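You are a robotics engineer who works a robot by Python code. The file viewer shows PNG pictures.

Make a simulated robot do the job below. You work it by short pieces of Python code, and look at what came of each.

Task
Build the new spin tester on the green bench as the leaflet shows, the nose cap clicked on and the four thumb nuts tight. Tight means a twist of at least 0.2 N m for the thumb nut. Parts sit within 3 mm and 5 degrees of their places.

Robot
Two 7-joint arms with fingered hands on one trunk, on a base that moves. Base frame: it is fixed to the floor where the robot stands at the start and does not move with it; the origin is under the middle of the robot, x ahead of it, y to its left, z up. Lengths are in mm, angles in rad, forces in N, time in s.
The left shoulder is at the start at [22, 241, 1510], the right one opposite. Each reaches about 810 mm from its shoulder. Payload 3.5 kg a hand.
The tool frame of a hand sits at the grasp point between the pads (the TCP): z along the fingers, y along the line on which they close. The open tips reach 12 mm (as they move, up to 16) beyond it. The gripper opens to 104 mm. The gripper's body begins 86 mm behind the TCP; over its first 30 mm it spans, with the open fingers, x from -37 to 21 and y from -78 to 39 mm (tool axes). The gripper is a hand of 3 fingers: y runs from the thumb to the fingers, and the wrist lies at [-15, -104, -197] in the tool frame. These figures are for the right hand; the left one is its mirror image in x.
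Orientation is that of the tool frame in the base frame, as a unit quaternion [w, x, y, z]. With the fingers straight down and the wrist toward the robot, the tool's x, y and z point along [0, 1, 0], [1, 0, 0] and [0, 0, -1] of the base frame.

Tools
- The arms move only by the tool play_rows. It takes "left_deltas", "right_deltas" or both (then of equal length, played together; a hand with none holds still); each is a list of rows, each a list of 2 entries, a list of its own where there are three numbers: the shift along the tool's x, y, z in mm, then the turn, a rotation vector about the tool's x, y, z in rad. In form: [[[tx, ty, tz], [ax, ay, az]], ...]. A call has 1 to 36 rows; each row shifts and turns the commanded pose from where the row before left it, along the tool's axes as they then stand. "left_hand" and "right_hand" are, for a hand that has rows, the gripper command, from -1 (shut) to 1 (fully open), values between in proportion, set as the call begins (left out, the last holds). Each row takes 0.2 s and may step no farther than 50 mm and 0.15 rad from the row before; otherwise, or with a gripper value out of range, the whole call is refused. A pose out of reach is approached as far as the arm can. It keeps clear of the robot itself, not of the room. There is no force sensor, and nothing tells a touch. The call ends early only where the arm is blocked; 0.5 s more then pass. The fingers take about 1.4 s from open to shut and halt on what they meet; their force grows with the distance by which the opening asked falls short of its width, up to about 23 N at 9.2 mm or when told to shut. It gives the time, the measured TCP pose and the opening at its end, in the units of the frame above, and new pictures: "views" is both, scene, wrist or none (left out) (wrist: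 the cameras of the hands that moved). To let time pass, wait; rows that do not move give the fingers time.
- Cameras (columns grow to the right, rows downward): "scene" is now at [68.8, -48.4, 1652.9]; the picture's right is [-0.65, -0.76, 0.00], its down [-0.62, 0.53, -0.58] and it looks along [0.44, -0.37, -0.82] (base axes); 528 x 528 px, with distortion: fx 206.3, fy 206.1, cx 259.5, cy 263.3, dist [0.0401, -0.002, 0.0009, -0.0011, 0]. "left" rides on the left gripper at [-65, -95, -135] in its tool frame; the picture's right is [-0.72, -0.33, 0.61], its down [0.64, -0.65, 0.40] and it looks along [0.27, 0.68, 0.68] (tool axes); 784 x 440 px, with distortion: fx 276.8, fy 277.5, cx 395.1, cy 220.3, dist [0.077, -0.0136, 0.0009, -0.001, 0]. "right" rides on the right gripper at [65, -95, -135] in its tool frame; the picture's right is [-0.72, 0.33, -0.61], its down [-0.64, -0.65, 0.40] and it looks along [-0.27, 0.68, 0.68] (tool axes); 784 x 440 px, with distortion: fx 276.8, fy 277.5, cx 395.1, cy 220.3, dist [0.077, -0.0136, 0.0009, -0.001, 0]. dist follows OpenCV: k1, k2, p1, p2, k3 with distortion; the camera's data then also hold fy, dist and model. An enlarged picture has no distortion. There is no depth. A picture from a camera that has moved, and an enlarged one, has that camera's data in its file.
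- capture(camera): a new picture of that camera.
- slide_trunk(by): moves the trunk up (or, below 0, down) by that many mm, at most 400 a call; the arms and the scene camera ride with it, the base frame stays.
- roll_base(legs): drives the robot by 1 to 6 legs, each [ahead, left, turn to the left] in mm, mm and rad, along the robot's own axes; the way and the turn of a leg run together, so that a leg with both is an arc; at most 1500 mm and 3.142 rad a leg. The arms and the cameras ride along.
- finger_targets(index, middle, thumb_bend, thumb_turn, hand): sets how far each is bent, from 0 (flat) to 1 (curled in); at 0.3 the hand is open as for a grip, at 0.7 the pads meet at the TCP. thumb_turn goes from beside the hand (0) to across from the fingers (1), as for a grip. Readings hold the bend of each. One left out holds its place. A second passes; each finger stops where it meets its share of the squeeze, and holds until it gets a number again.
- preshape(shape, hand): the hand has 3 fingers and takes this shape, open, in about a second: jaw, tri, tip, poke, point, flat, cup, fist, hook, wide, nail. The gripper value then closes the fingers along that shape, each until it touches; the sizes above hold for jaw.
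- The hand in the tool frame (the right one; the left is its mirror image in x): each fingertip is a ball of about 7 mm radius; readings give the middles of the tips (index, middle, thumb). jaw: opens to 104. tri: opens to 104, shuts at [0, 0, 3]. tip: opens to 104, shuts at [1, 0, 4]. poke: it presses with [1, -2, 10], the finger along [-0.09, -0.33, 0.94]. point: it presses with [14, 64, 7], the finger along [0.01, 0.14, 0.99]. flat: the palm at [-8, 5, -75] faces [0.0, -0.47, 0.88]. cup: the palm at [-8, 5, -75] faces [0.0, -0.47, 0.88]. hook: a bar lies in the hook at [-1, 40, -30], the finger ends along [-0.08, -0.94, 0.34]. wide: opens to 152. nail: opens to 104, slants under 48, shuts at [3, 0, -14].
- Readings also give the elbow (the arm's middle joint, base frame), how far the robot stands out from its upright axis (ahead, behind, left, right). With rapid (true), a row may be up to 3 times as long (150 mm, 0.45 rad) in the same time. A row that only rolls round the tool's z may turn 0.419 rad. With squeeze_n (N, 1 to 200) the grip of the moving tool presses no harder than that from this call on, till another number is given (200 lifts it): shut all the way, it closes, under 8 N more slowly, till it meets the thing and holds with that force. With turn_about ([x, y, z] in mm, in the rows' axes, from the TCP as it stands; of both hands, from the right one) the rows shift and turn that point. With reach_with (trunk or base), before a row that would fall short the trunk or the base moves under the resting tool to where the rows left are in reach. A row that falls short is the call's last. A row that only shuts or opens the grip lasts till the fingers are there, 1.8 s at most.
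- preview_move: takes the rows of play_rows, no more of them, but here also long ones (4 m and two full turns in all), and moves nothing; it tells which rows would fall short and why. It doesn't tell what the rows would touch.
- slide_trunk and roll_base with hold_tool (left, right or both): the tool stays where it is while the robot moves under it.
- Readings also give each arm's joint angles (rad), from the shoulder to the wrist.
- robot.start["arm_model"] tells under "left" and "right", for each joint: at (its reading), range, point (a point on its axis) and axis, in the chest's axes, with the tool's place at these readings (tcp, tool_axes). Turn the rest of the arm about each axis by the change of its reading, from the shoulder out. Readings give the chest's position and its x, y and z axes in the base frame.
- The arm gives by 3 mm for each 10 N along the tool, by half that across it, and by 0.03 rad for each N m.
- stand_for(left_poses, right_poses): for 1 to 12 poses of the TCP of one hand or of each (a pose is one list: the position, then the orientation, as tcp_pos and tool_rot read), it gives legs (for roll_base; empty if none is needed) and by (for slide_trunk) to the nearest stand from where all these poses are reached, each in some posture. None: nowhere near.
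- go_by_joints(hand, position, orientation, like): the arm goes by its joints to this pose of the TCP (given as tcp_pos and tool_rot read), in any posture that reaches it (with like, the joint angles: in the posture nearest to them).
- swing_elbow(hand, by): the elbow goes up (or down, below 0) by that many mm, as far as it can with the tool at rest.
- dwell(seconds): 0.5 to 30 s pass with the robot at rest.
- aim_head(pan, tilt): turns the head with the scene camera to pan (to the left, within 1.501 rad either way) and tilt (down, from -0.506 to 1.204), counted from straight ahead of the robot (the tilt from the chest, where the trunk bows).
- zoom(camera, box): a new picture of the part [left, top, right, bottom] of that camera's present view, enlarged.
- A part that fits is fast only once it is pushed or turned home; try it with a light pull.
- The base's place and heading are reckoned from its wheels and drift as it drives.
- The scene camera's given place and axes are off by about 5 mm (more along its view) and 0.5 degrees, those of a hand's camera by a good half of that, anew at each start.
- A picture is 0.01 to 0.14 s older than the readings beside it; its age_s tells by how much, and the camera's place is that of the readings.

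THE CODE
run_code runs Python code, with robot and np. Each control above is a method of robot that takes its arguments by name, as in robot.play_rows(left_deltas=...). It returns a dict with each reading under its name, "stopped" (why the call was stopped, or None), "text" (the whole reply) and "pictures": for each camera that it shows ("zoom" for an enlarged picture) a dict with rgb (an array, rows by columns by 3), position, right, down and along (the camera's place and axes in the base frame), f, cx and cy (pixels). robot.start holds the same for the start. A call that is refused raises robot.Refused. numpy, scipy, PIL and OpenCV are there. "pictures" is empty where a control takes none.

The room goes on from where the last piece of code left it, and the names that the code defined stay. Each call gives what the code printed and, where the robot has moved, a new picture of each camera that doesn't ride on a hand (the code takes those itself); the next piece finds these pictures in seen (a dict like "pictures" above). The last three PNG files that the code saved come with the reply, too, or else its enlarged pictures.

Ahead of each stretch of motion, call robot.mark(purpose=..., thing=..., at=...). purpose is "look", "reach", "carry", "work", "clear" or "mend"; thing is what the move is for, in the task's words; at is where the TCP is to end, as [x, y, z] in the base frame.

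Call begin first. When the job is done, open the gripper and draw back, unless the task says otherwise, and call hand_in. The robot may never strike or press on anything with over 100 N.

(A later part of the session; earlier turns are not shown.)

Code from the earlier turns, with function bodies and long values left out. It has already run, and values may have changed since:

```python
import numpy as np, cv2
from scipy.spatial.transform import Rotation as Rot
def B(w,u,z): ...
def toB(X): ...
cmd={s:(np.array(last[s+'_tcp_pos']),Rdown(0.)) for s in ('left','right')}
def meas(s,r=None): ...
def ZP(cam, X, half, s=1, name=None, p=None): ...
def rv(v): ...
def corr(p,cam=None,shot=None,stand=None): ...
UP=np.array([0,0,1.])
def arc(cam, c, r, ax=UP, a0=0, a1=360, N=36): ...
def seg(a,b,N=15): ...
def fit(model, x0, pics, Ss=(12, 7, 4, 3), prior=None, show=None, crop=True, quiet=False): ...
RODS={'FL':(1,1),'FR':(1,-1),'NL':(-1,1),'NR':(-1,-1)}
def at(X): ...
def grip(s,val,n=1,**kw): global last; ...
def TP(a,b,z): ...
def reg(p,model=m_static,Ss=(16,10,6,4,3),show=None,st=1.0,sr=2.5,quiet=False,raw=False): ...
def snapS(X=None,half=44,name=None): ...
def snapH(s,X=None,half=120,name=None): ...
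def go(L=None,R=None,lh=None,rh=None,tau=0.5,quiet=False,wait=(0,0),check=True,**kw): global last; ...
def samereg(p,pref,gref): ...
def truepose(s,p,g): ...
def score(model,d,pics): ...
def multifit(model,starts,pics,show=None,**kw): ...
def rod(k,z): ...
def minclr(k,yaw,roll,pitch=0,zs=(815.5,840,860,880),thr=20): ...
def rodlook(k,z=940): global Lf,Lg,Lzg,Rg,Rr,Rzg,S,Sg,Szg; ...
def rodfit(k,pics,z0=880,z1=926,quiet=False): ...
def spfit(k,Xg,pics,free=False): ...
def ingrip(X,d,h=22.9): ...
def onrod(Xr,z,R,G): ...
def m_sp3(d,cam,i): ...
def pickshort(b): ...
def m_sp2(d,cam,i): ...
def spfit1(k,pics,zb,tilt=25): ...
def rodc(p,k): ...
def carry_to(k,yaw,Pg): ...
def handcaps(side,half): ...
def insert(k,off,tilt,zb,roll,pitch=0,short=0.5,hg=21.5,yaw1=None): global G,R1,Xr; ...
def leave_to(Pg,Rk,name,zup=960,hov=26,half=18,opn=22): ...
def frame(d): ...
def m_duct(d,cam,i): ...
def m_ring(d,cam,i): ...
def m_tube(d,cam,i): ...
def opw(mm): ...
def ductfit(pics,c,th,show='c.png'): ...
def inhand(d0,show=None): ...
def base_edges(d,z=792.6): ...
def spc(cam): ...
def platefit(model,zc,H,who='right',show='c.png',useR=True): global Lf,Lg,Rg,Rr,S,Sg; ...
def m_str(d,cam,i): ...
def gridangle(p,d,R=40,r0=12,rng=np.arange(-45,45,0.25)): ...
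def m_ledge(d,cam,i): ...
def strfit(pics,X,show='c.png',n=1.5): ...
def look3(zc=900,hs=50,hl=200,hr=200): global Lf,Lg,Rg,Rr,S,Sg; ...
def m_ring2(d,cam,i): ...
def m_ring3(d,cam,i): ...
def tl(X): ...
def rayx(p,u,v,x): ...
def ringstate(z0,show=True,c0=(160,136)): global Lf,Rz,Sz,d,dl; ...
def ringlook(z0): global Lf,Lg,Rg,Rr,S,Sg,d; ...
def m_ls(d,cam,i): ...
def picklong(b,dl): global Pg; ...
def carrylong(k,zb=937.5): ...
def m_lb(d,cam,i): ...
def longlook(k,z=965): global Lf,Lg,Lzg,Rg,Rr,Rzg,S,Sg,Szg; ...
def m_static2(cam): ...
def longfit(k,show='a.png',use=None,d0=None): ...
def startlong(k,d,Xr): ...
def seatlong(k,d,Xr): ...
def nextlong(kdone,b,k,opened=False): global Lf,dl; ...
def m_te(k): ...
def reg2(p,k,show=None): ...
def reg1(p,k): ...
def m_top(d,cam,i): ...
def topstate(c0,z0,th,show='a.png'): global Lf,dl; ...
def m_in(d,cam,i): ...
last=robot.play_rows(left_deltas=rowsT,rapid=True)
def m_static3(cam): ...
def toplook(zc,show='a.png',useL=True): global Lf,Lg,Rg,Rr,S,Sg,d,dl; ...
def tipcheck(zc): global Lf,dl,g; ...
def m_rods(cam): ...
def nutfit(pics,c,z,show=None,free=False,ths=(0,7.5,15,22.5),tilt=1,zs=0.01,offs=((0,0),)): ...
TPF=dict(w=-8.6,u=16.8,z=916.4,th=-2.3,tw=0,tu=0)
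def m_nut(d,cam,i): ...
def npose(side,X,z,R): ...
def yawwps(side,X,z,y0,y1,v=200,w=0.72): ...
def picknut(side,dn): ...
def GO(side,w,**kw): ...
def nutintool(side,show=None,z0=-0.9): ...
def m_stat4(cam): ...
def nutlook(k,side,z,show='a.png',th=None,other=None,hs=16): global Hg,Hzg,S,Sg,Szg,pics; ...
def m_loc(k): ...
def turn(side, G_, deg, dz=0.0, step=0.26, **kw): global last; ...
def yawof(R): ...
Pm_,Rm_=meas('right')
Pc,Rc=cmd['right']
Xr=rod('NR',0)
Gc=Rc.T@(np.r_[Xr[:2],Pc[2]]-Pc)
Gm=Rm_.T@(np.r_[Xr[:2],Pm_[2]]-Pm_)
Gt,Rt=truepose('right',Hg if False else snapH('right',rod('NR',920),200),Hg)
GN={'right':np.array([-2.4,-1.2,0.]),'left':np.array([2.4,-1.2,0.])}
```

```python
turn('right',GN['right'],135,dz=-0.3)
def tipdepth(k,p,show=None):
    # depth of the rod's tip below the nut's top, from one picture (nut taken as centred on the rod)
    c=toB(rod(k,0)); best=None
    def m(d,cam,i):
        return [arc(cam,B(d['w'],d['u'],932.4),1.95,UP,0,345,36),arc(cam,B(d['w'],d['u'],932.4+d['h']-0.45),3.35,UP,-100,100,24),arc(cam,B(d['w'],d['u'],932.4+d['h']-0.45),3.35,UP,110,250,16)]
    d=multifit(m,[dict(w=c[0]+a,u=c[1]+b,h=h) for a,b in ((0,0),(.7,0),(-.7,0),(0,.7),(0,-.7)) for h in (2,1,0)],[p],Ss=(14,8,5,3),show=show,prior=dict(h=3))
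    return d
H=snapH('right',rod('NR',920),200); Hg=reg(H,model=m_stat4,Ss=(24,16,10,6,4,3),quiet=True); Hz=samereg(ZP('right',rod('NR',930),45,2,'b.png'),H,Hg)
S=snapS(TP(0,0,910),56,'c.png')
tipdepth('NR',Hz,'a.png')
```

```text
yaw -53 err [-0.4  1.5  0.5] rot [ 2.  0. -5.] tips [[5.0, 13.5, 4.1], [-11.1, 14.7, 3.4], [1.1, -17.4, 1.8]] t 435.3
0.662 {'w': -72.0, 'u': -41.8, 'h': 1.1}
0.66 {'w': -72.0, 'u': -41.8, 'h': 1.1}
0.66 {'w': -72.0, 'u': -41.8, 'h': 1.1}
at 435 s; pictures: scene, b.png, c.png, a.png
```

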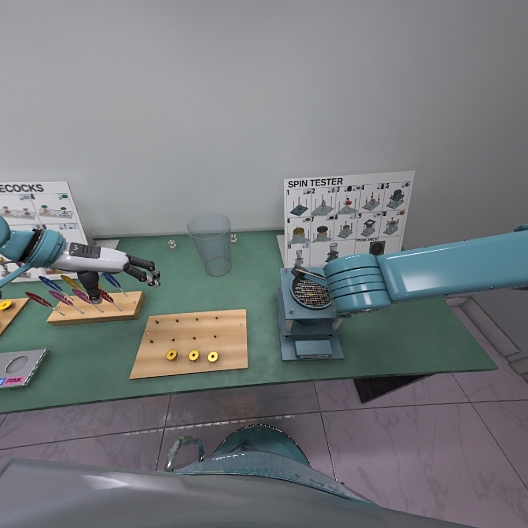

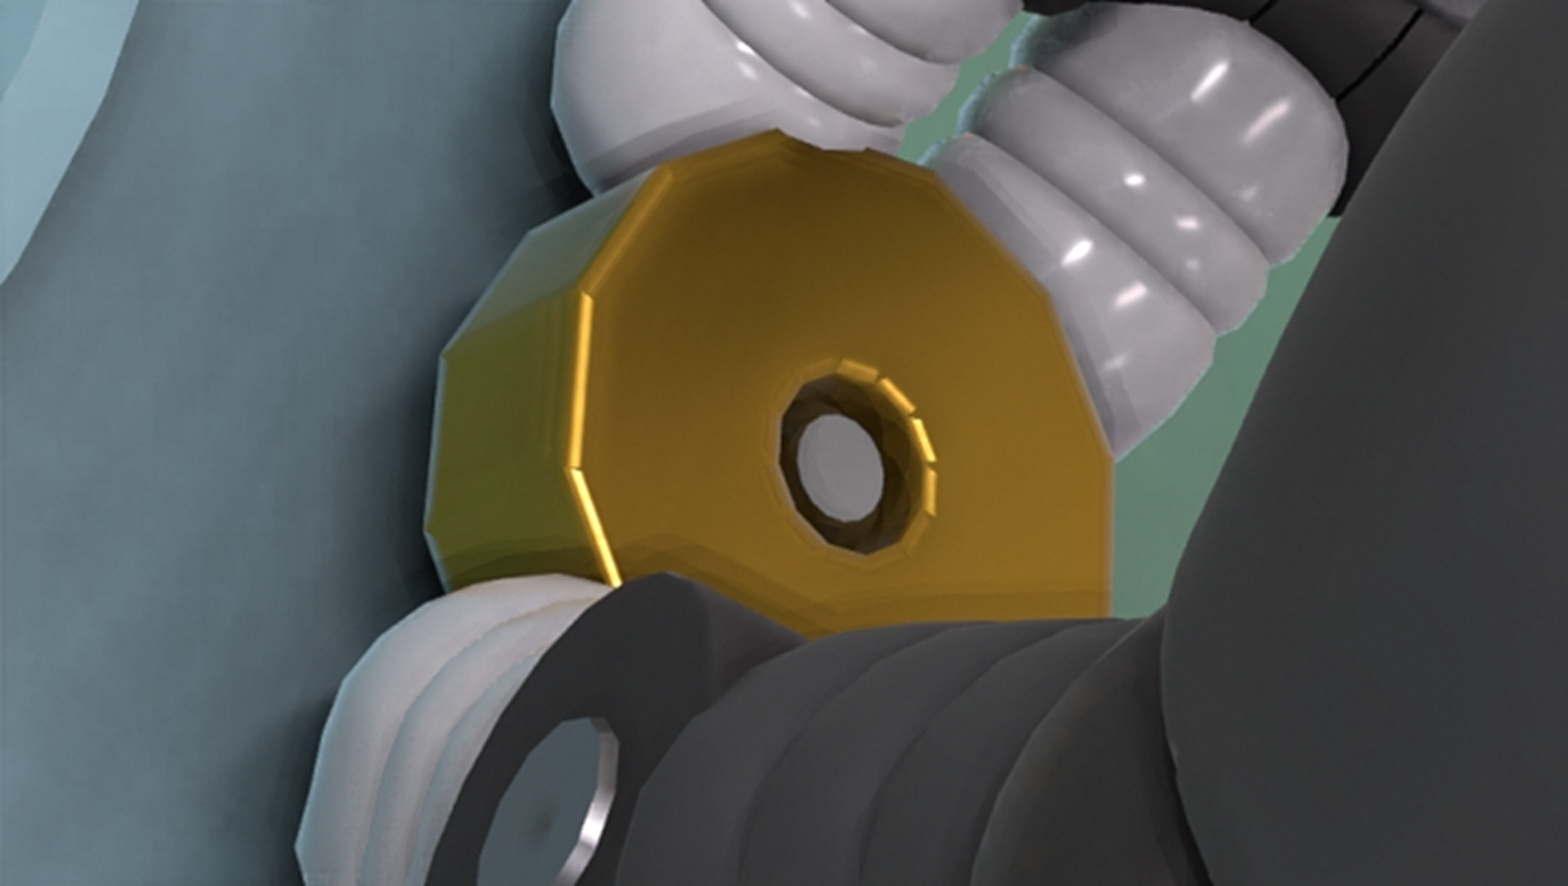

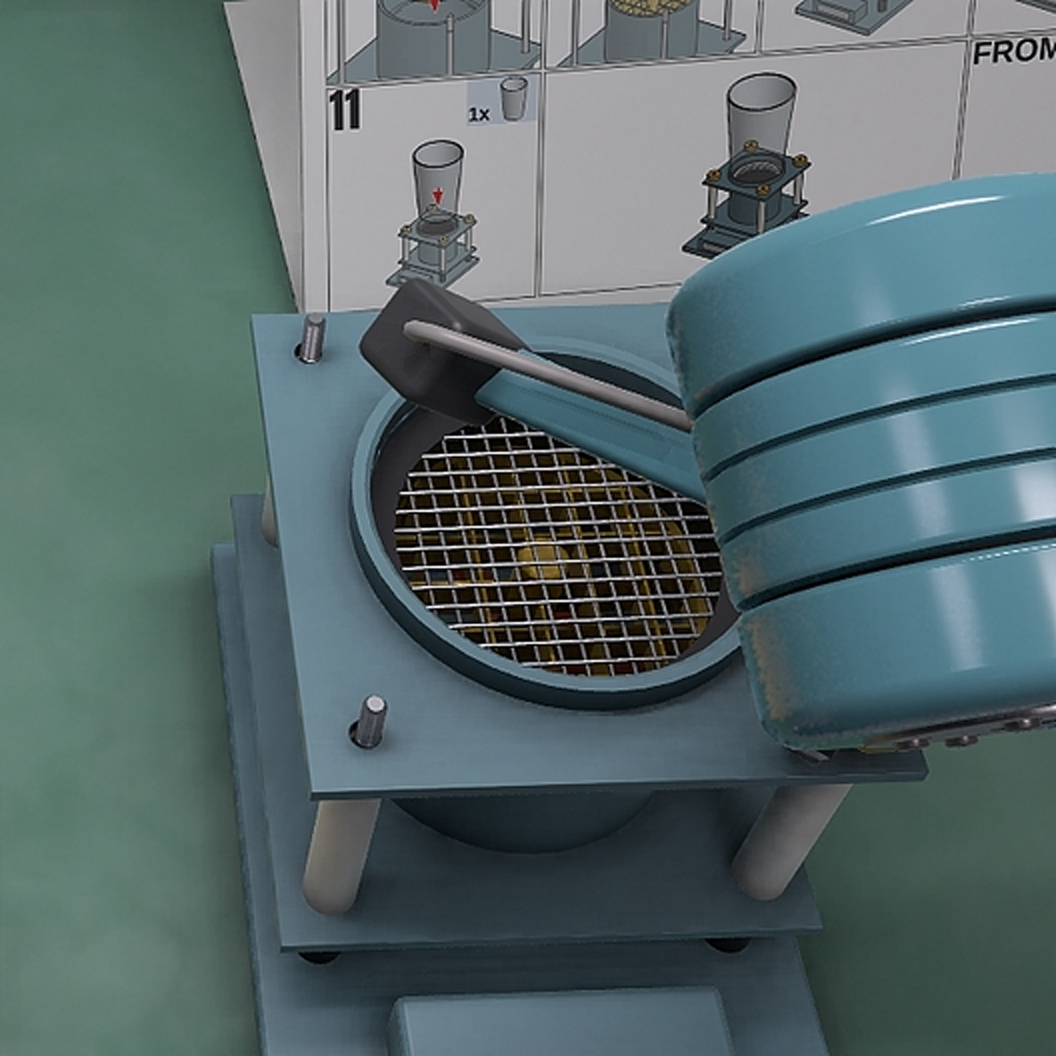

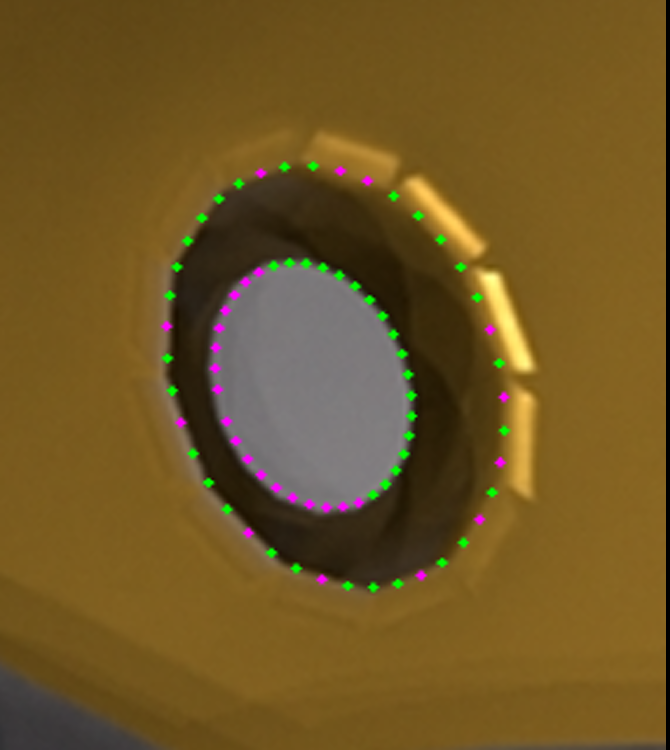

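```python
def windback(side,k,y1,ztop,step=0.36,lift=9.,opn=34):
    # open, swing back counter-clockwise to yaw y1 with the tips lifted over the collar, come down again
    global last
    G_=GN[side]; grip(side,opw(opn),1,squeeze_n=20)
    P,R=cmd[side]; y0=yawof(R); deg=(y1-y0)%360; a=np.radians(deg); C=P+R@G_; Ct=np.r_[rod(k,0)[:2],ztop-1.5]+CO.get((side,k),0)
    n=int(np.ceil(a/step))+2; w=np.ones(n); w[0]=w[-1]=0.35; w[1]=w[-2]=0.7; w/=w.sum()
    h=np.full(n,lift); h[0]=lift*0.5; h[-2]=lift*0.5; h[-1]=0; s=np.cumsum(w); rows=[]; Cp=C; Rp=R
    for i in range(n):
        Ci=C+(Ct-C)*s[i]+[0,0,h[i]]; rows.append([[float(x) for x in Rp.T@(Ci-Cp)],[0,0,float(-a*w[i])]]); Cp=Ci; Rp=Rp@rv([0,0,-a*w[i]])
    ta=[float(x) for x in G_]
    t_=robot.preview_move(**{side+'_deltas':rows},turn_about=ta)['text']; assert 'every row is in reach' in t_,t_
    r=robot.play_rows(**{side+'_deltas':rows},turn_about=ta); last=r
    if r['stopped']: print('!!!',r['text']); raise RuntimeError('stopped')
    cmd[side]=(Cp-Rp@G_,Rp); Pm_,Rm_=meas(side); print('back at yaw %.0f'%yawof(Rp),'err',(Pm_-cmd[side][0]).round(1),'t',r['clock'])
CO={}
def nutangle(side,k,ztop,show=None):
    # angle of the nut (bench, mod 30) and relative to the hand, and depth of the rod's tip
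    p=corr(ZP(side,rod(k,ztop-3),45,2)); c=toB(rod(k,0))
    def m(d,cam,i): return m_nut(dict(d,z=ztop,tw=0,tu=0),cam,i)
    res=[]
    for th in (0,6,12,18,24):
        for a,b in ((0,0),(1.5,0),(-1.5,0),(0,1.5),(0,-1.5)):
            d=fit(m,dict(w=c[0]+a,u=c[1]+b,th=th),[p],Ss=(30,20,12,7,4,3),quiet=True); res.append((score(m,d,[p]),d))
    s_,d=max(res,key=lambda x:x[0])
    if show: fit(m,d,[p],Ss=(3,),quiet=True,show=show)
    def m2(e,cam,i): return [arc(cam,B(e['w'],e['u'],ztop-e['h']),1.95,UP,0,345,36),arc(cam,B(e['w'],e['u'],ztop-0.45),3.35,UP,0,345,40)]
    res=[(lambda e:(score(m2,e,[p]),e))(fit(m2,dict(w=d['w'],u=d['u'],h=h),[p],Ss=(14,8,5,3),quiet=True,prior=dict(h=3))) for h in (2,1,0,-1)]
    s2,e=max(res,key=lambda x:x[0]); yh=yawof(meas(side)[1])
    print('nut angle %.1f (score %.2f), to hand %.1f, tip depth %.2f (score %.2f), seen offset %.1f %.1f'%(d['th']%30,s_,(d['th']-yh)%30,e['h'],s2,d['w']-c[0],d['u']-c[1]))
    return d['th']%30,(d['th']-yh)%30,e['h']
a0=nutangle('right','NR',933.5)
windback('right','NR',195,933.5)
a1=nutangle('right','NR',933.5,show='a.png')
```

```text
nut angle 13.1 (score 0.36), to hand 6.4, tip depth 1.23 (score 0.67), seen offset -0.1 0.5
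right width 35.0 tips [[5.8, 23.7, 3.7], [-11.1, 23.8, 3.7], [-0.3, -25.1, 3.4]] bend [0.57, 0.57, 0.56, 1.0] t 436.5 None
Traceback (most recent call last):
  File "code238", line 33, in <module>
    windback('right','NR',195,933.5)
    ~~~~~~~~^^^^^^^^^^^^^^^^^^^^^^^^
  File "code238", line 13, in windback
    r=robot.play_rows(**{side+'_deltas':rows},turn_about=ta); last=r
Refused: row 2 steps farther than a row can; nothing moved
at 437 s; pictures: scene, 1678_zoom.png
```

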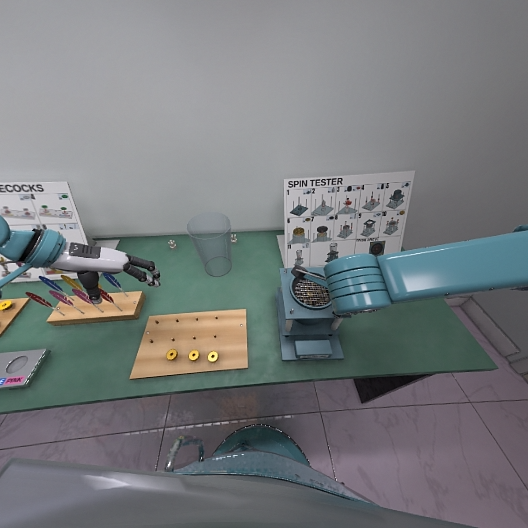

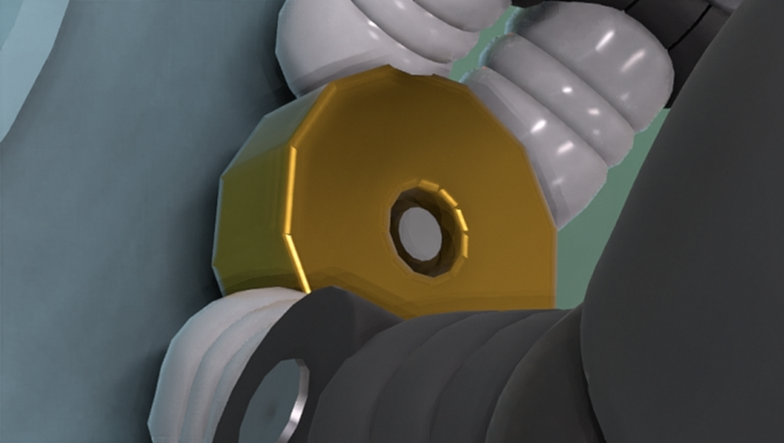

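```python
def windback(side,k,y1,ztop,step=0.36,lift=9.,opn=34,opened=False):
    global last
    G_=GN[side]
    if not opened: grip(side,opw(opn),1,squeeze_n=20)
    P,R=cmd[side]; y0=yawof(R); a=np.radians((y1-y0)%360); C=P+R@G_; Ct=np.r_[rod(k,0)[:2],ztop-1.5]+CO.get((side,k),0)
    am=a-2*(0.07+0.145); n=int(np.ceil(am/step))+1; w=np.ones(n); w[0]=w[-1]=0.7; w*=am/w.sum()
    if w.max()>0.41: n+=1; w=np.ones(n); w[0]=w[-1]=0.7; w*=am/w.sum()
    An=[0.07,0.145]+list(w)+[0.145,0.07]; Cu=C+[0,0,lift]; Cs=[C+[0,0,lift/2]]+[Cu]*(n+1)+[(Cu+Ct)/2,Ct]; rows=[]; Cp=C; Rp=R
    for an,Ci in zip(An,Cs):
        rows.append([[float(round(x,4)) for x in Rp.T@(Ci-Cp)],[0,0,float(-an)]]); Cp=Ci; Rp=Rp@rv([0,0,-an])
    ta=[float(x) for x in G_]
    t_=robot.preview_move(**{side+'_deltas':rows},turn_about=ta)['text']; assert 'every row is in reach' in t_,t_
    r=robot.play_rows(**{side+'_deltas':rows},turn_about=ta); last=r
    if r['stopped']: print('!!!',r['text']); raise RuntimeError('stopped')
    cmd[side]=(Cp-Rp@G_,Rp); Pm_,Rm_=meas(side); print('back at yaw %.0f'%yawof(Rp),'err',(Pm_-cmd[side][0]).round(1),'t',r['clock'])
windback('right','NR',195,933.5,opened=True)
a1=nutangle('right','NR',933.5,show='a.png')
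Sz=ZP('scene',rod('NR',930),16,2,'b.png')
```

```text
back at yaw -165 err [-0.7 -0.1  0.3] t 440.3
nut angle 12.8 (score 0.57), to hand 27.9, tip depth 1.09 (score 0.59), seen offset -0.1 0.8
at 440 s; pictures: scene, a.png, b.png
```

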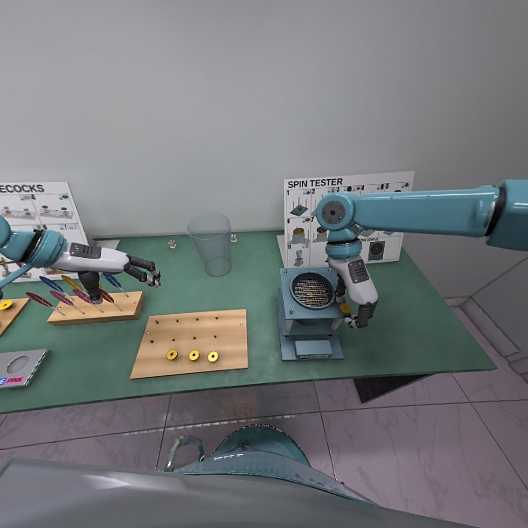

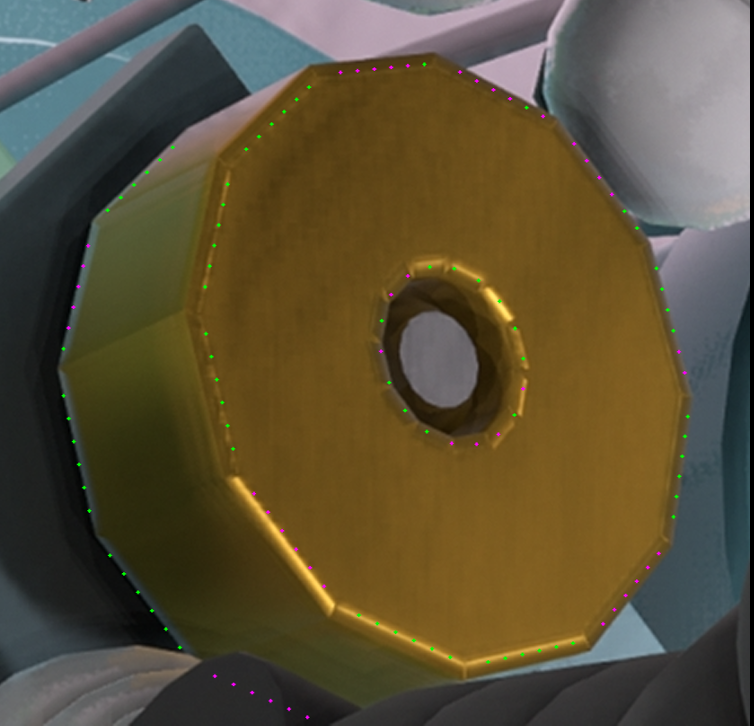

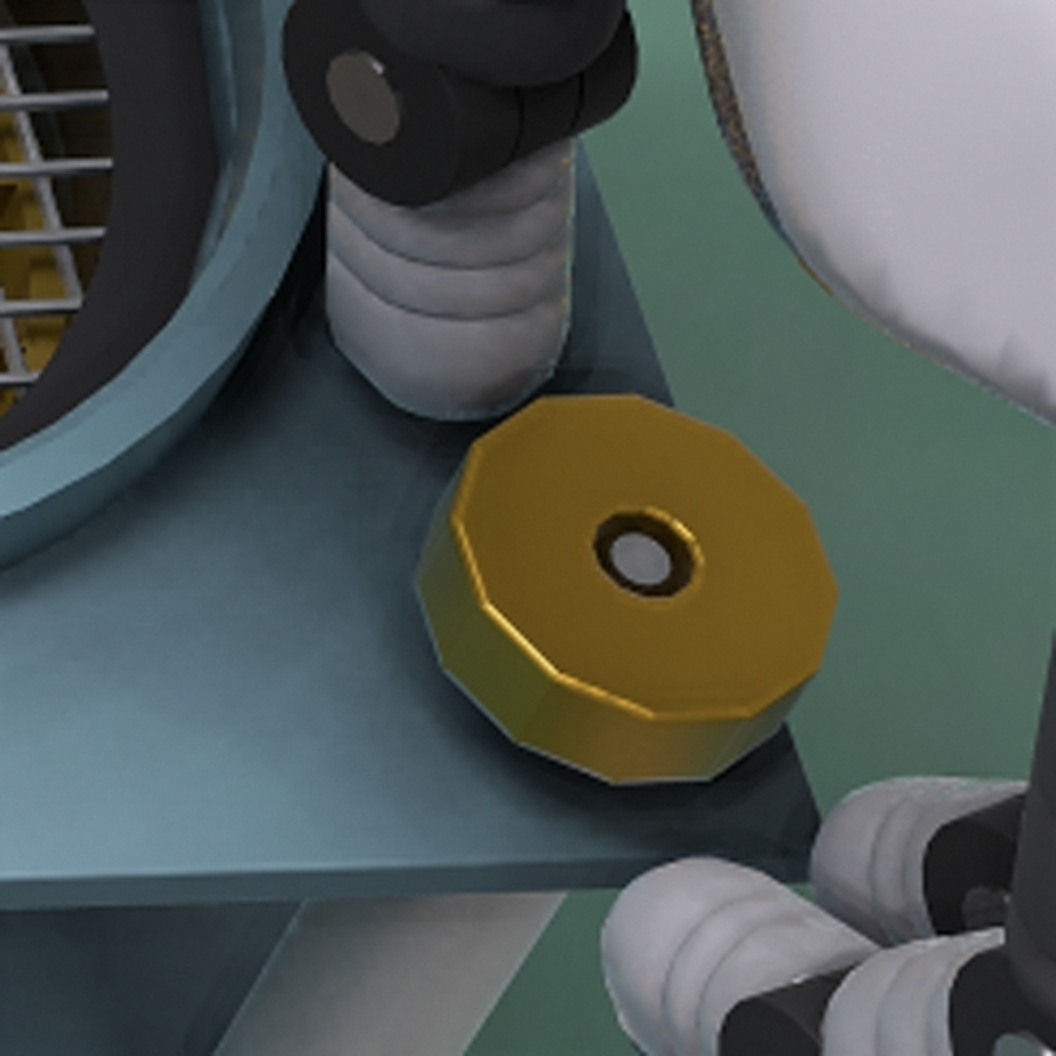

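```python
grip('right',-1,1,squeeze_n=15)
a0=nutangle('right','NR',933.5)
turn('right',GN['right'],124,dz=0.35)
a1=nutangle('right','NR',933.2,show='a.png')
```

```text
right width 17.5 tips [[6.0, 14.8, 3.7], [-10.9, 12.6, 4.0], [-0.8, -18.1, 2.8]] bend [0.64, 0.65, 0.61, 1.0] t 442.1 None
nut angle 12.7 (score 0.39), to hand 28.0, tip depth 1.23 (score 0.68), seen offset 0.6 -0.4
yaw 71 err [-0.6 -0.2  1. ] rot [  1.  -4. -10.] tips [[7.3, 14.0, 3.3], [-10.9, 12.6, 4.0], [-0.9, -19.5, 3.0]] t 444.5
nut angle 12.6 (score 0.46), to hand 2.2, tip depth 0.69 (score 0.66), seen offset 0.0 -1.5
at 444 s; pictures: scene, a.png
```

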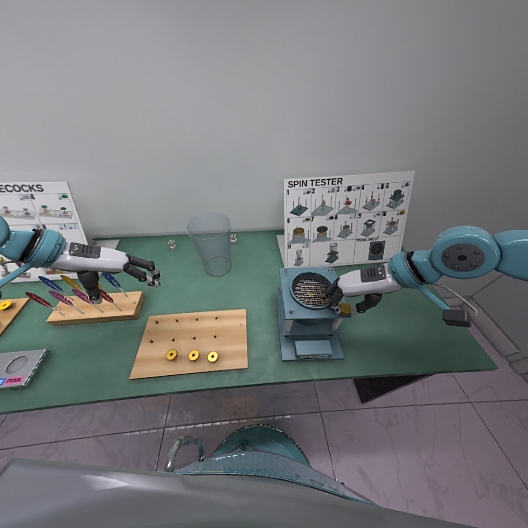

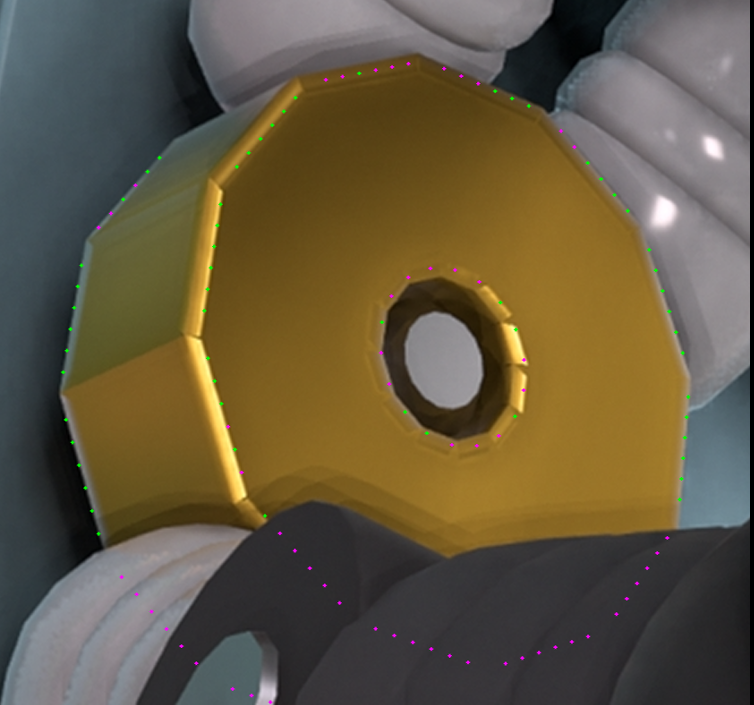

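```python
turn('right',GN['right'],105,dz=0.3)
a1=nutangle('right','NR',932.9,show='a.png')
S=snapS(TP(0,0,910),56,'b.png'); Sg=reg(S,model=m_stat4)
```

```text
yaw -34 err [-1.6 -1.4  1.1] rot [ 7. -2. -1.] tips [[7.3, 14.0, 3.3], [-10.9, 12.6, 4.0], [0.0, -18.2, 2.8]] t 446.6
nut angle 26.2 (score 0.39), to hand 0.3, tip depth 0.61 (score 0.70), seen offset -0.7 0.5
{'x': (-0.25, 0.36), 'y': (0.5, 0.42), 'z': (0.25, 0.46), 'a': (-0.61, 0.99), 'b': (0.05, 0.85), 'c': (-0.0, 0.44)} inl 245 / 284
at 447 s; pictures: scene, a.png, b.png
```

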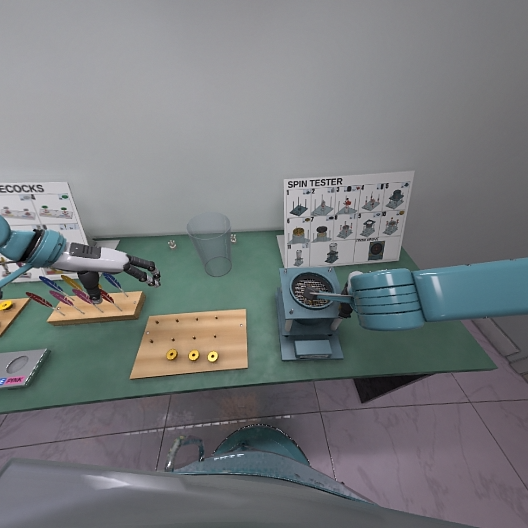

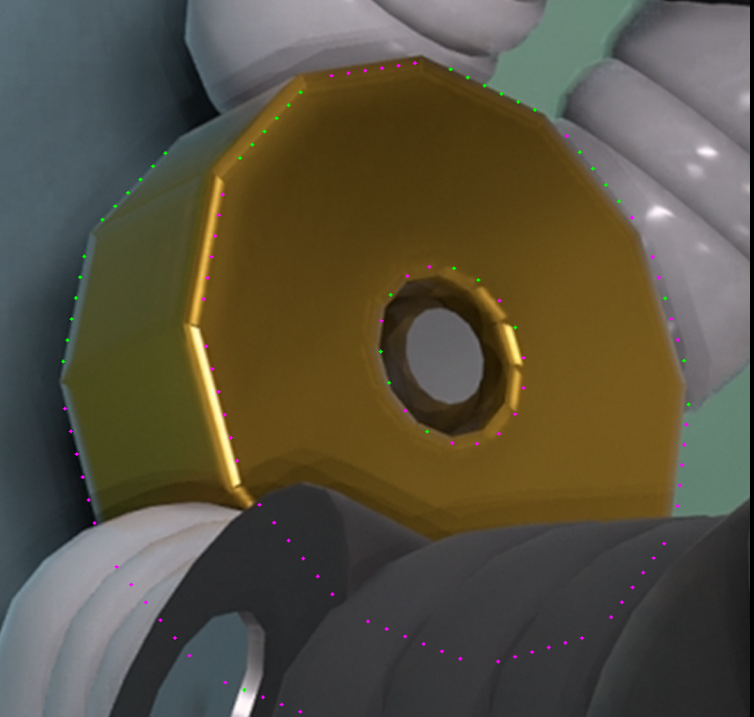

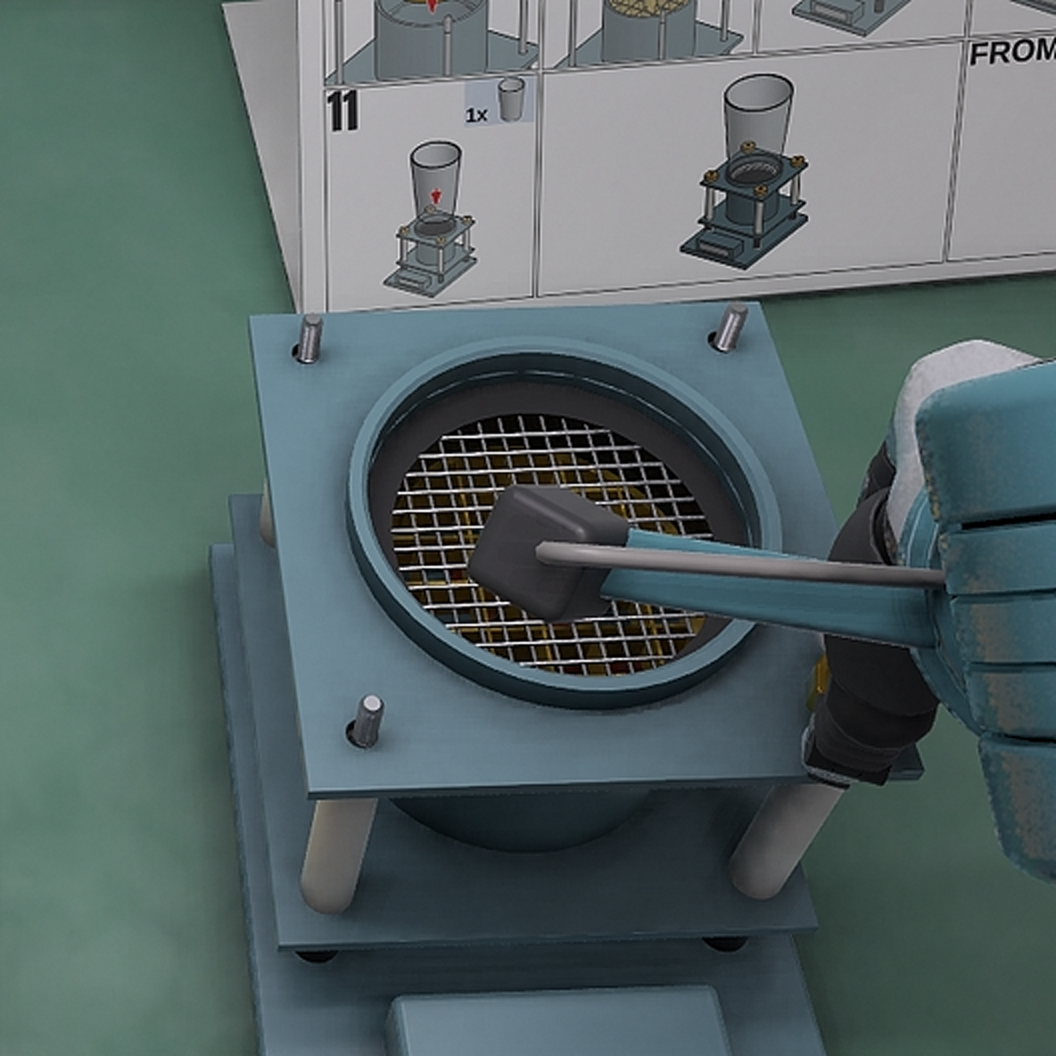

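```python
turn('right',GN['right'],19,dz=0.05)
a1=nutangle('right','NR',932.9)
windback('right','NR',197,932.9)
grip('right',-1,1,squeeze_n=15)
a0=nutangle('right','NR',932.9)
turn('right',GN['right'],135,dz=0.35)
a1=nutangle('right','NR',932.6,show='a.png')
```

```text
yaw -53 err [-3.  -0.4  0.7] rot [ 6.  1. -9.] tips [[4.6, 15.3, 4.8], [-11.9, 12.6, 5.4], [1.8, -18.6, 3.5]] t 447.8
nut angle 3.4 (score 0.44), to hand 26.9, tip depth 0.40 (score 0.66), seen offset -0.3 -1.1
right width 33.8 tips [[5.8, 24.4, 3.6], [-10.6, 26.3, 3.5], [1.3, -25.2, 3.2]] bend [0.57, 0.56, 0.57, 1.0] t 449.0 None
back at yaw -163 err [-0.8  1.   1.2] t 452.9
right width 17.4 tips [[7.4, 12.3, 3.7], [-12.1, 12.7, 3.7], [-0.2, -19.4, 2.9]] bend [0.65, 0.65, 0.61, 1.0] t 454.3 None
nut angle 3.7 (score 0.40), to hand 17.1, tip depth 0.51 (score 0.67), seen offset -0.2 -0.2
yaw 62 err [-0.4  1.4  1.6] rot [-2.  1. -6.] tips [[6.3, 10.9, 4.1], [-10.6, 11.9, 3.4], [-1.0, -19.4, 2.9]] t 457.0
nut angle 24.6 (score 0.49), to hand 23.0, tip depth -0.04 (score 0.69), seen offset 1.3 0.0
at 457 s; pictures: scene, a.png
```

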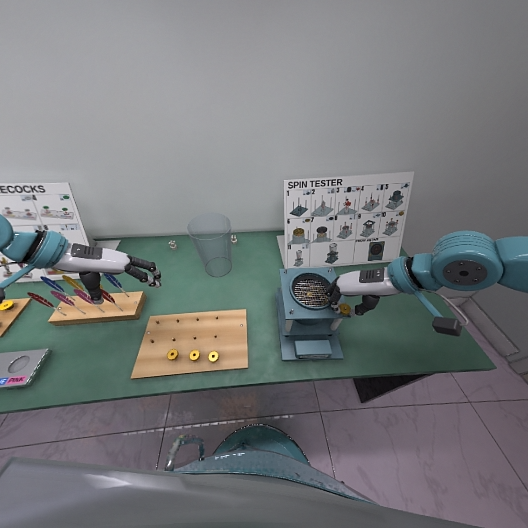

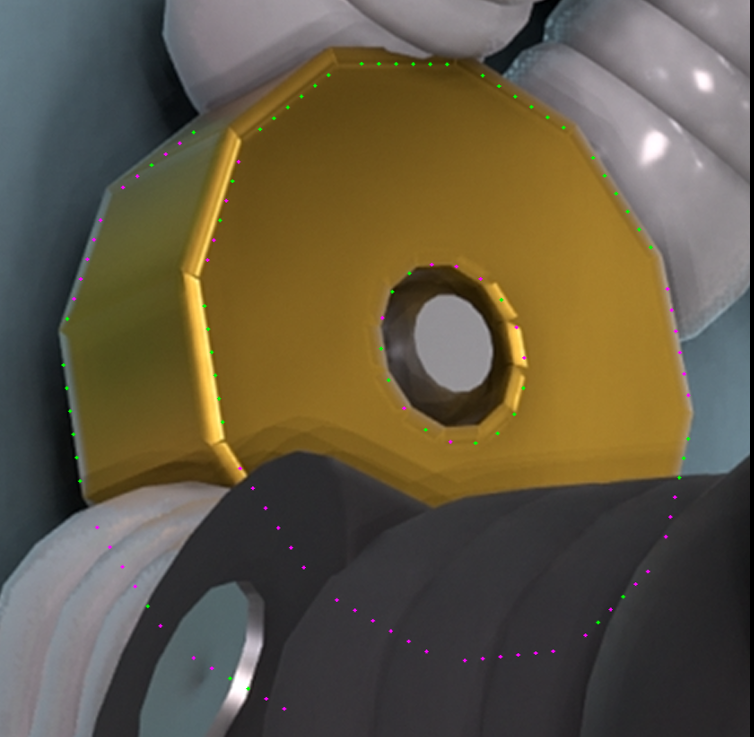

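```python
turn('right',GN['right'],45,dz=0.1,step=0.2)
a2=nutangle('right','NR',932.4,show='a.png')
S=snapS(TP(0,0,910),56); Sg=reg(S,model=m_stat4)
```

```text
yaw 17 err [-0.8  1.2  1.2] rot [ 0. -3.  0.] tips [[6.5, 11.7, 3.5], [-10.6, 11.9, 3.4], [0.1, -18.7, 3.6]] t 458.5
nut angle 9.7 (score 0.35), to hand 22.7, tip depth -0.23 (score 0.68), seen offset -1.2 -0.5
{'x': (-0.22, 0.36), 'y': (0.42, 0.42), 'z': (-0.2, 0.43), 'a': (-0.96, 0.98), 'b': (-0.31, 0.85), 'c': (-0.16, 0.42)} inl 244 / 284
at 459 s; pictures: scene, a.png
```

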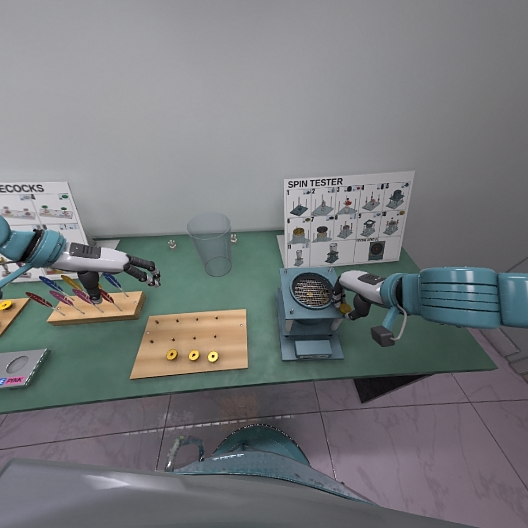

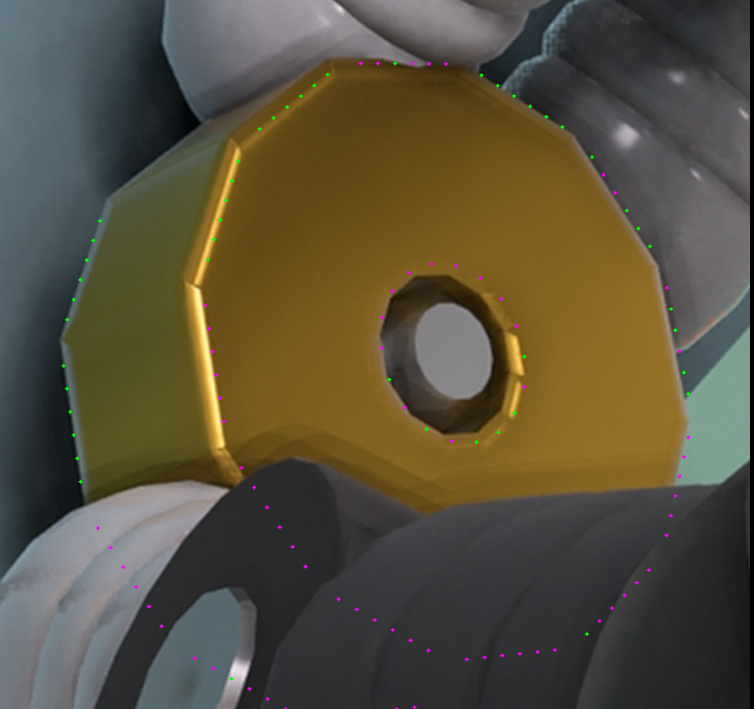

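```python
import inspect
print(cmd['right'][0], meas('right')[0], yawof(cmd['right'][1]), yawof(meas('right')[1]))
print(last['text'])
```

```text
[ 405.8 -707.2  930.9] [ 405.  -706.   932.1] 17.000000000000064 17.00501676818463
clock: 458.5
left_tcp_pos: [599.6, -266.2, 966.7]
left_tool_rot: [-0.001, 0.999, 0.032, 0.0]
left_width: 97.4
left_shape: wide
left_bend: [0.31, 0.31, 0.33, 0.97]
left_fingertips: [[-6.0, 56.2, 2.7], [10.3, 57.3, 3.8], [0.4, -58.5, 2.7]]
left_joint angles: [1.578, 1.559, -1.62, 2.094, 1.873, -0.887, -0.67]
left_elbow: [433.9, 55.5, 1205.8]
right_tcp_pos: [405.0, -706.0, 932.1]
right_tool_rot: [0.001, 0.702, 0.712, 0.001]
right_width: 14.9
right_shape: wide
right_bend: [0.66, 0.65, 0.62, 1.0]
right_fingertips: [[6.5, 11.7, 3.5], [-10.6, 11.9, 3.4], [0.1, -18.7, 3.6]]
right_joint angles: [1.721, 0.984, -1.943, 2.375, 0.705, -1.005, 1.206]
right_elbow: [121.6, -924.2, 1204.1]
right joints allow a turn about the tool's z of: [1.92, -0.524]
trunk travel left (down, up): [-307.0, 447.0]
robot x, y, heading: [106.5, -388.8, -0.457]
stands out: [464.0, 240.0, 605.0, 545.0]
chest position: [148.3, -406.1, 1213.5]
chest axes: [[0.8899, -0.4396, -0.122], [0.4429, 0.8966, -0.0001], [0.1094, -0.054, 0.9925]]
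head pan, tilt: [0.101, 0.848]
at 459 s; pictures: none, as the robot has not moved
```

```python
robot.mark(purpose='work',thing='thumb nut (near right): turn tight',at=at(cmd['right'][0]))
turn('right',GN['right'],45,dz=0.1)
print(nutangle('right','NR',932.1,show='a.png'))
```

```text
yaw -28 err [-1.1  0.6  1.8] rot [-2. -1. -6.] tips [[6.5, 11.7, 3.5], [-10.4, 14.0, 4.2], [-0.9, -18.0, 3.2]] t 459.9
nut angle 26.1 (score 0.47), to hand 24.5, tip depth -0.29 (score 0.67), seen offset 0.1 -2.4
(np.float64(26.118406464593086), np.float64(24.49000058264202), np.float64(-0.2937908421263719))
at 460 s; pictures: scene, a.png
```

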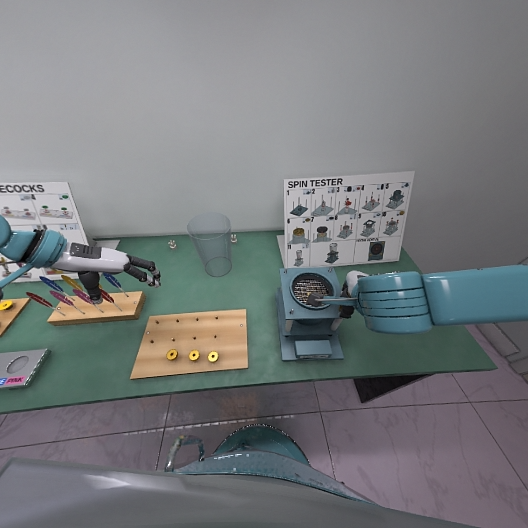

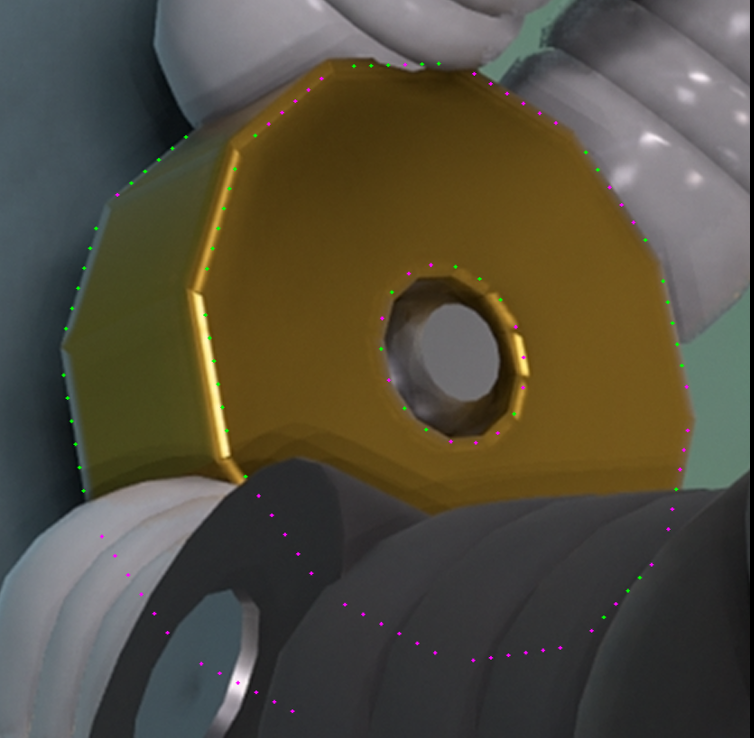

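```python
turn('right',GN['right'],17,dz=0.0)
print(nutangle('right','NR',932.1,show='a.png'))
```

```text
yaw -45 err [-0.   0.2  2. ] rot [-4. -1. -4.] tips [[6.5, 11.7, 3.5], [-10.4, 14.0, 4.2], [0.1, -17.5, 3.1]] t 460.9
nut angle 10.3 (score 0.45), to hand 25.5, tip depth -0.20 (score 0.65), seen offset -0.2 0.1
(np.float64(10.260792370311995), np.float64(25.465506165968158), np.float64(-0.2041162734844271))
at 461 s; pictures: scene, a.png
```

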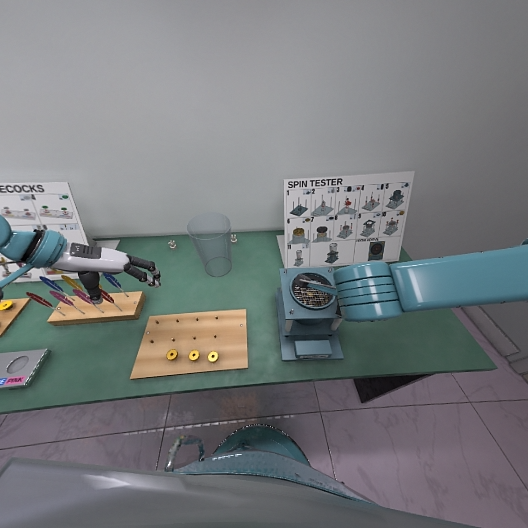

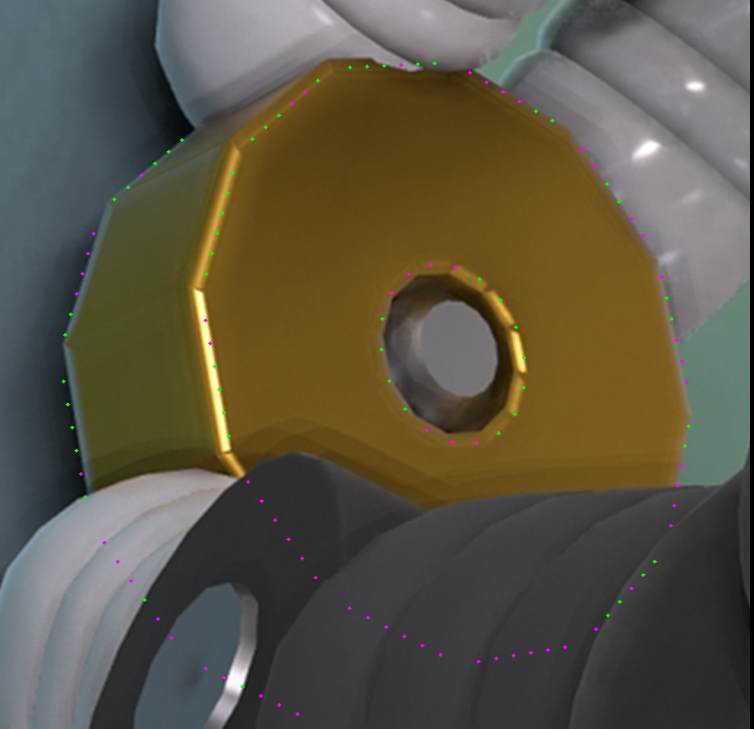

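```python
windback('right','NR',150,932.1)
a0=nutangle('right','NR',932.1)
grip('right',-1,1,squeeze_n=15)
a1=nutangle('right','NR',932.1)
turn('right',GN['right'],45,dz=0.1)
a2=nutangle('right','NR',932.1,show='a.png')
```

```text
right width 36.5 tips [[6.1, 24.4, 3.7], [-11.3, 25.4, 4.0], [-0.3, -25.3, 3.2]] bend [0.57, 0.56, 0.56, 1.0] t 462.2 None
back at yaw 150 err [-1.8  0.8  1. ] t 465.6
nut angle 8.8 (score 0.55), to hand 9.0, tip depth -1.14 (score 0.63), seen offset -0.4 -0.2
right width 19.4 tips [[6.2, 13.7, 3.0], [-11.4, 10.8, 4.2], [-0.7, -21.6, 1.3]] bend [0.66, 0.67, 0.59, 1.0] t 467.2 None
nut angle 8.4 (score 0.50), to hand 8.8, tip depth -0.32 (score 0.61), seen offset 0.4 -0.4
yaw 105 err [-1.3  1.   2.1] rot [ 0.  0. -3.] tips [[6.2, 11.3, 3.3], [-11.4, 10.8, 4.2], [0.0, -22.1, 2.9]] t 468.7
nut angle 27.0 (score 0.45), to hand 12.2, tip depth -0.51 (score 0.71), seen offset -0.9 -0.4
at 469 s; pictures: scene, a.png
```

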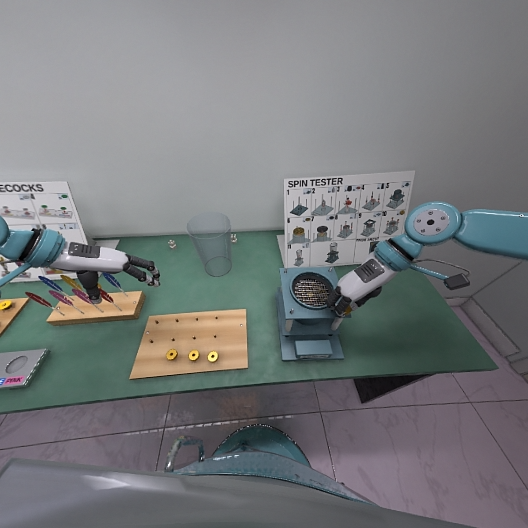

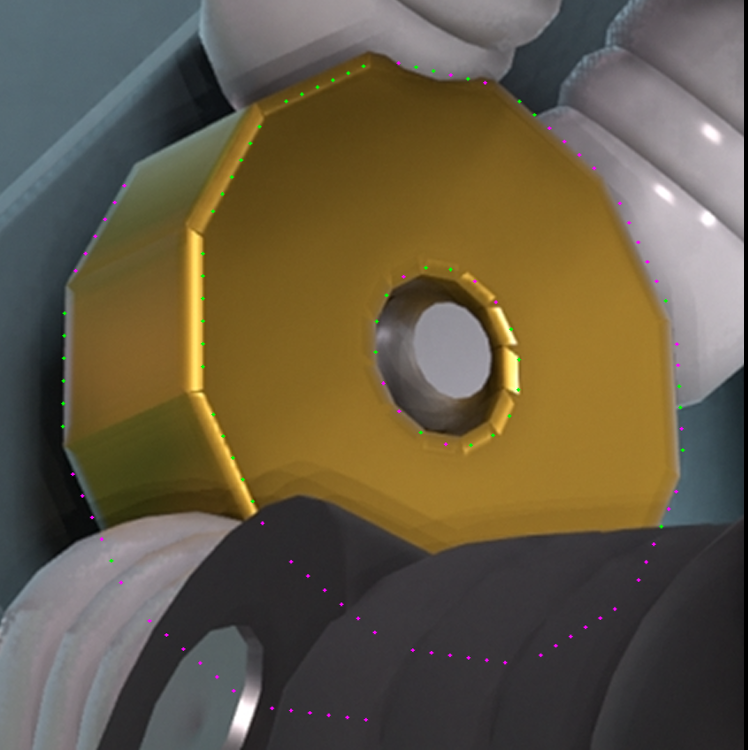

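```python
turn('right',GN['right'],75,dz=0.2)
a2=nutangle('right','NR',931.9,show='a.png')
```

```text
yaw 30 err [0.8 1.  2. ] rot [ 7. -1. -6.] tips [[5.7, 12.0, 3.2], [-11.5, 11.7, 5.3], [-0.7, -20.3, 3.2]] t 470.5
nut angle 14.3 (score 0.35), to hand 14.6, tip depth -0.65 (score 0.71), seen offset -0.5 -1.7
at 471 s; pictures: scene, a.png
```

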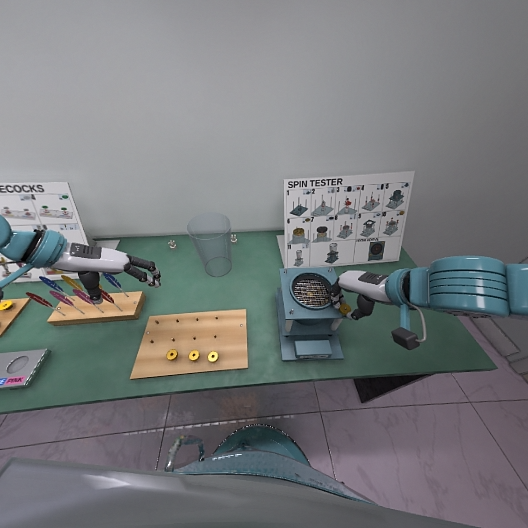

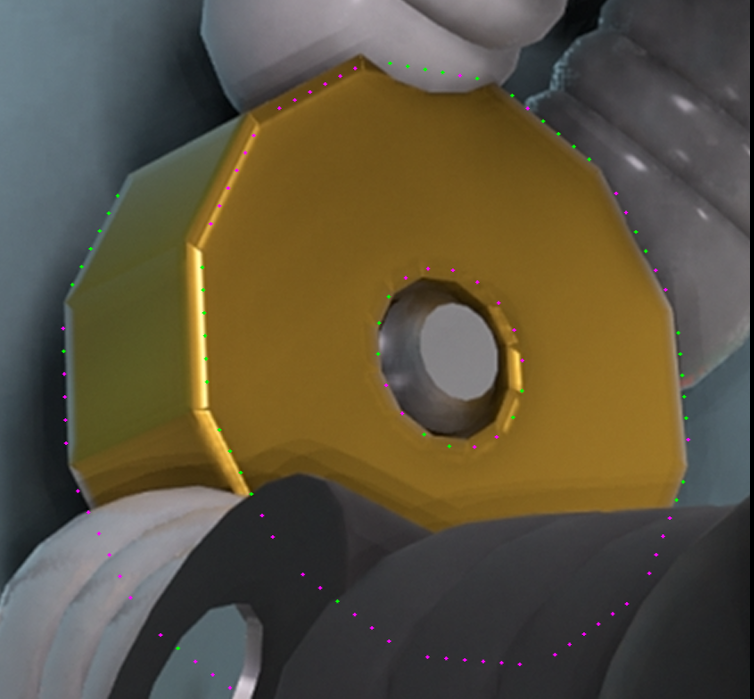

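```python
turn('right',GN['right'],75,dz=0.6)
a2=nutangle('right','NR',931.6,show='a.png')
```

```text
yaw -45 err [-0.9 -1.5  1.7] rot [  0.  -8. -10.] tips [[5.7, 12.0, 3.2], [-11.2, 12.0, 4.3], [-0.3, -19.3, 2.1]] t 472.4
nut angle 3.2 (score 0.38), to hand 18.8, tip depth -0.67 (score 0.69), seen offset -0.2 0.9
at 472 s; pictures: scene, a.png
```

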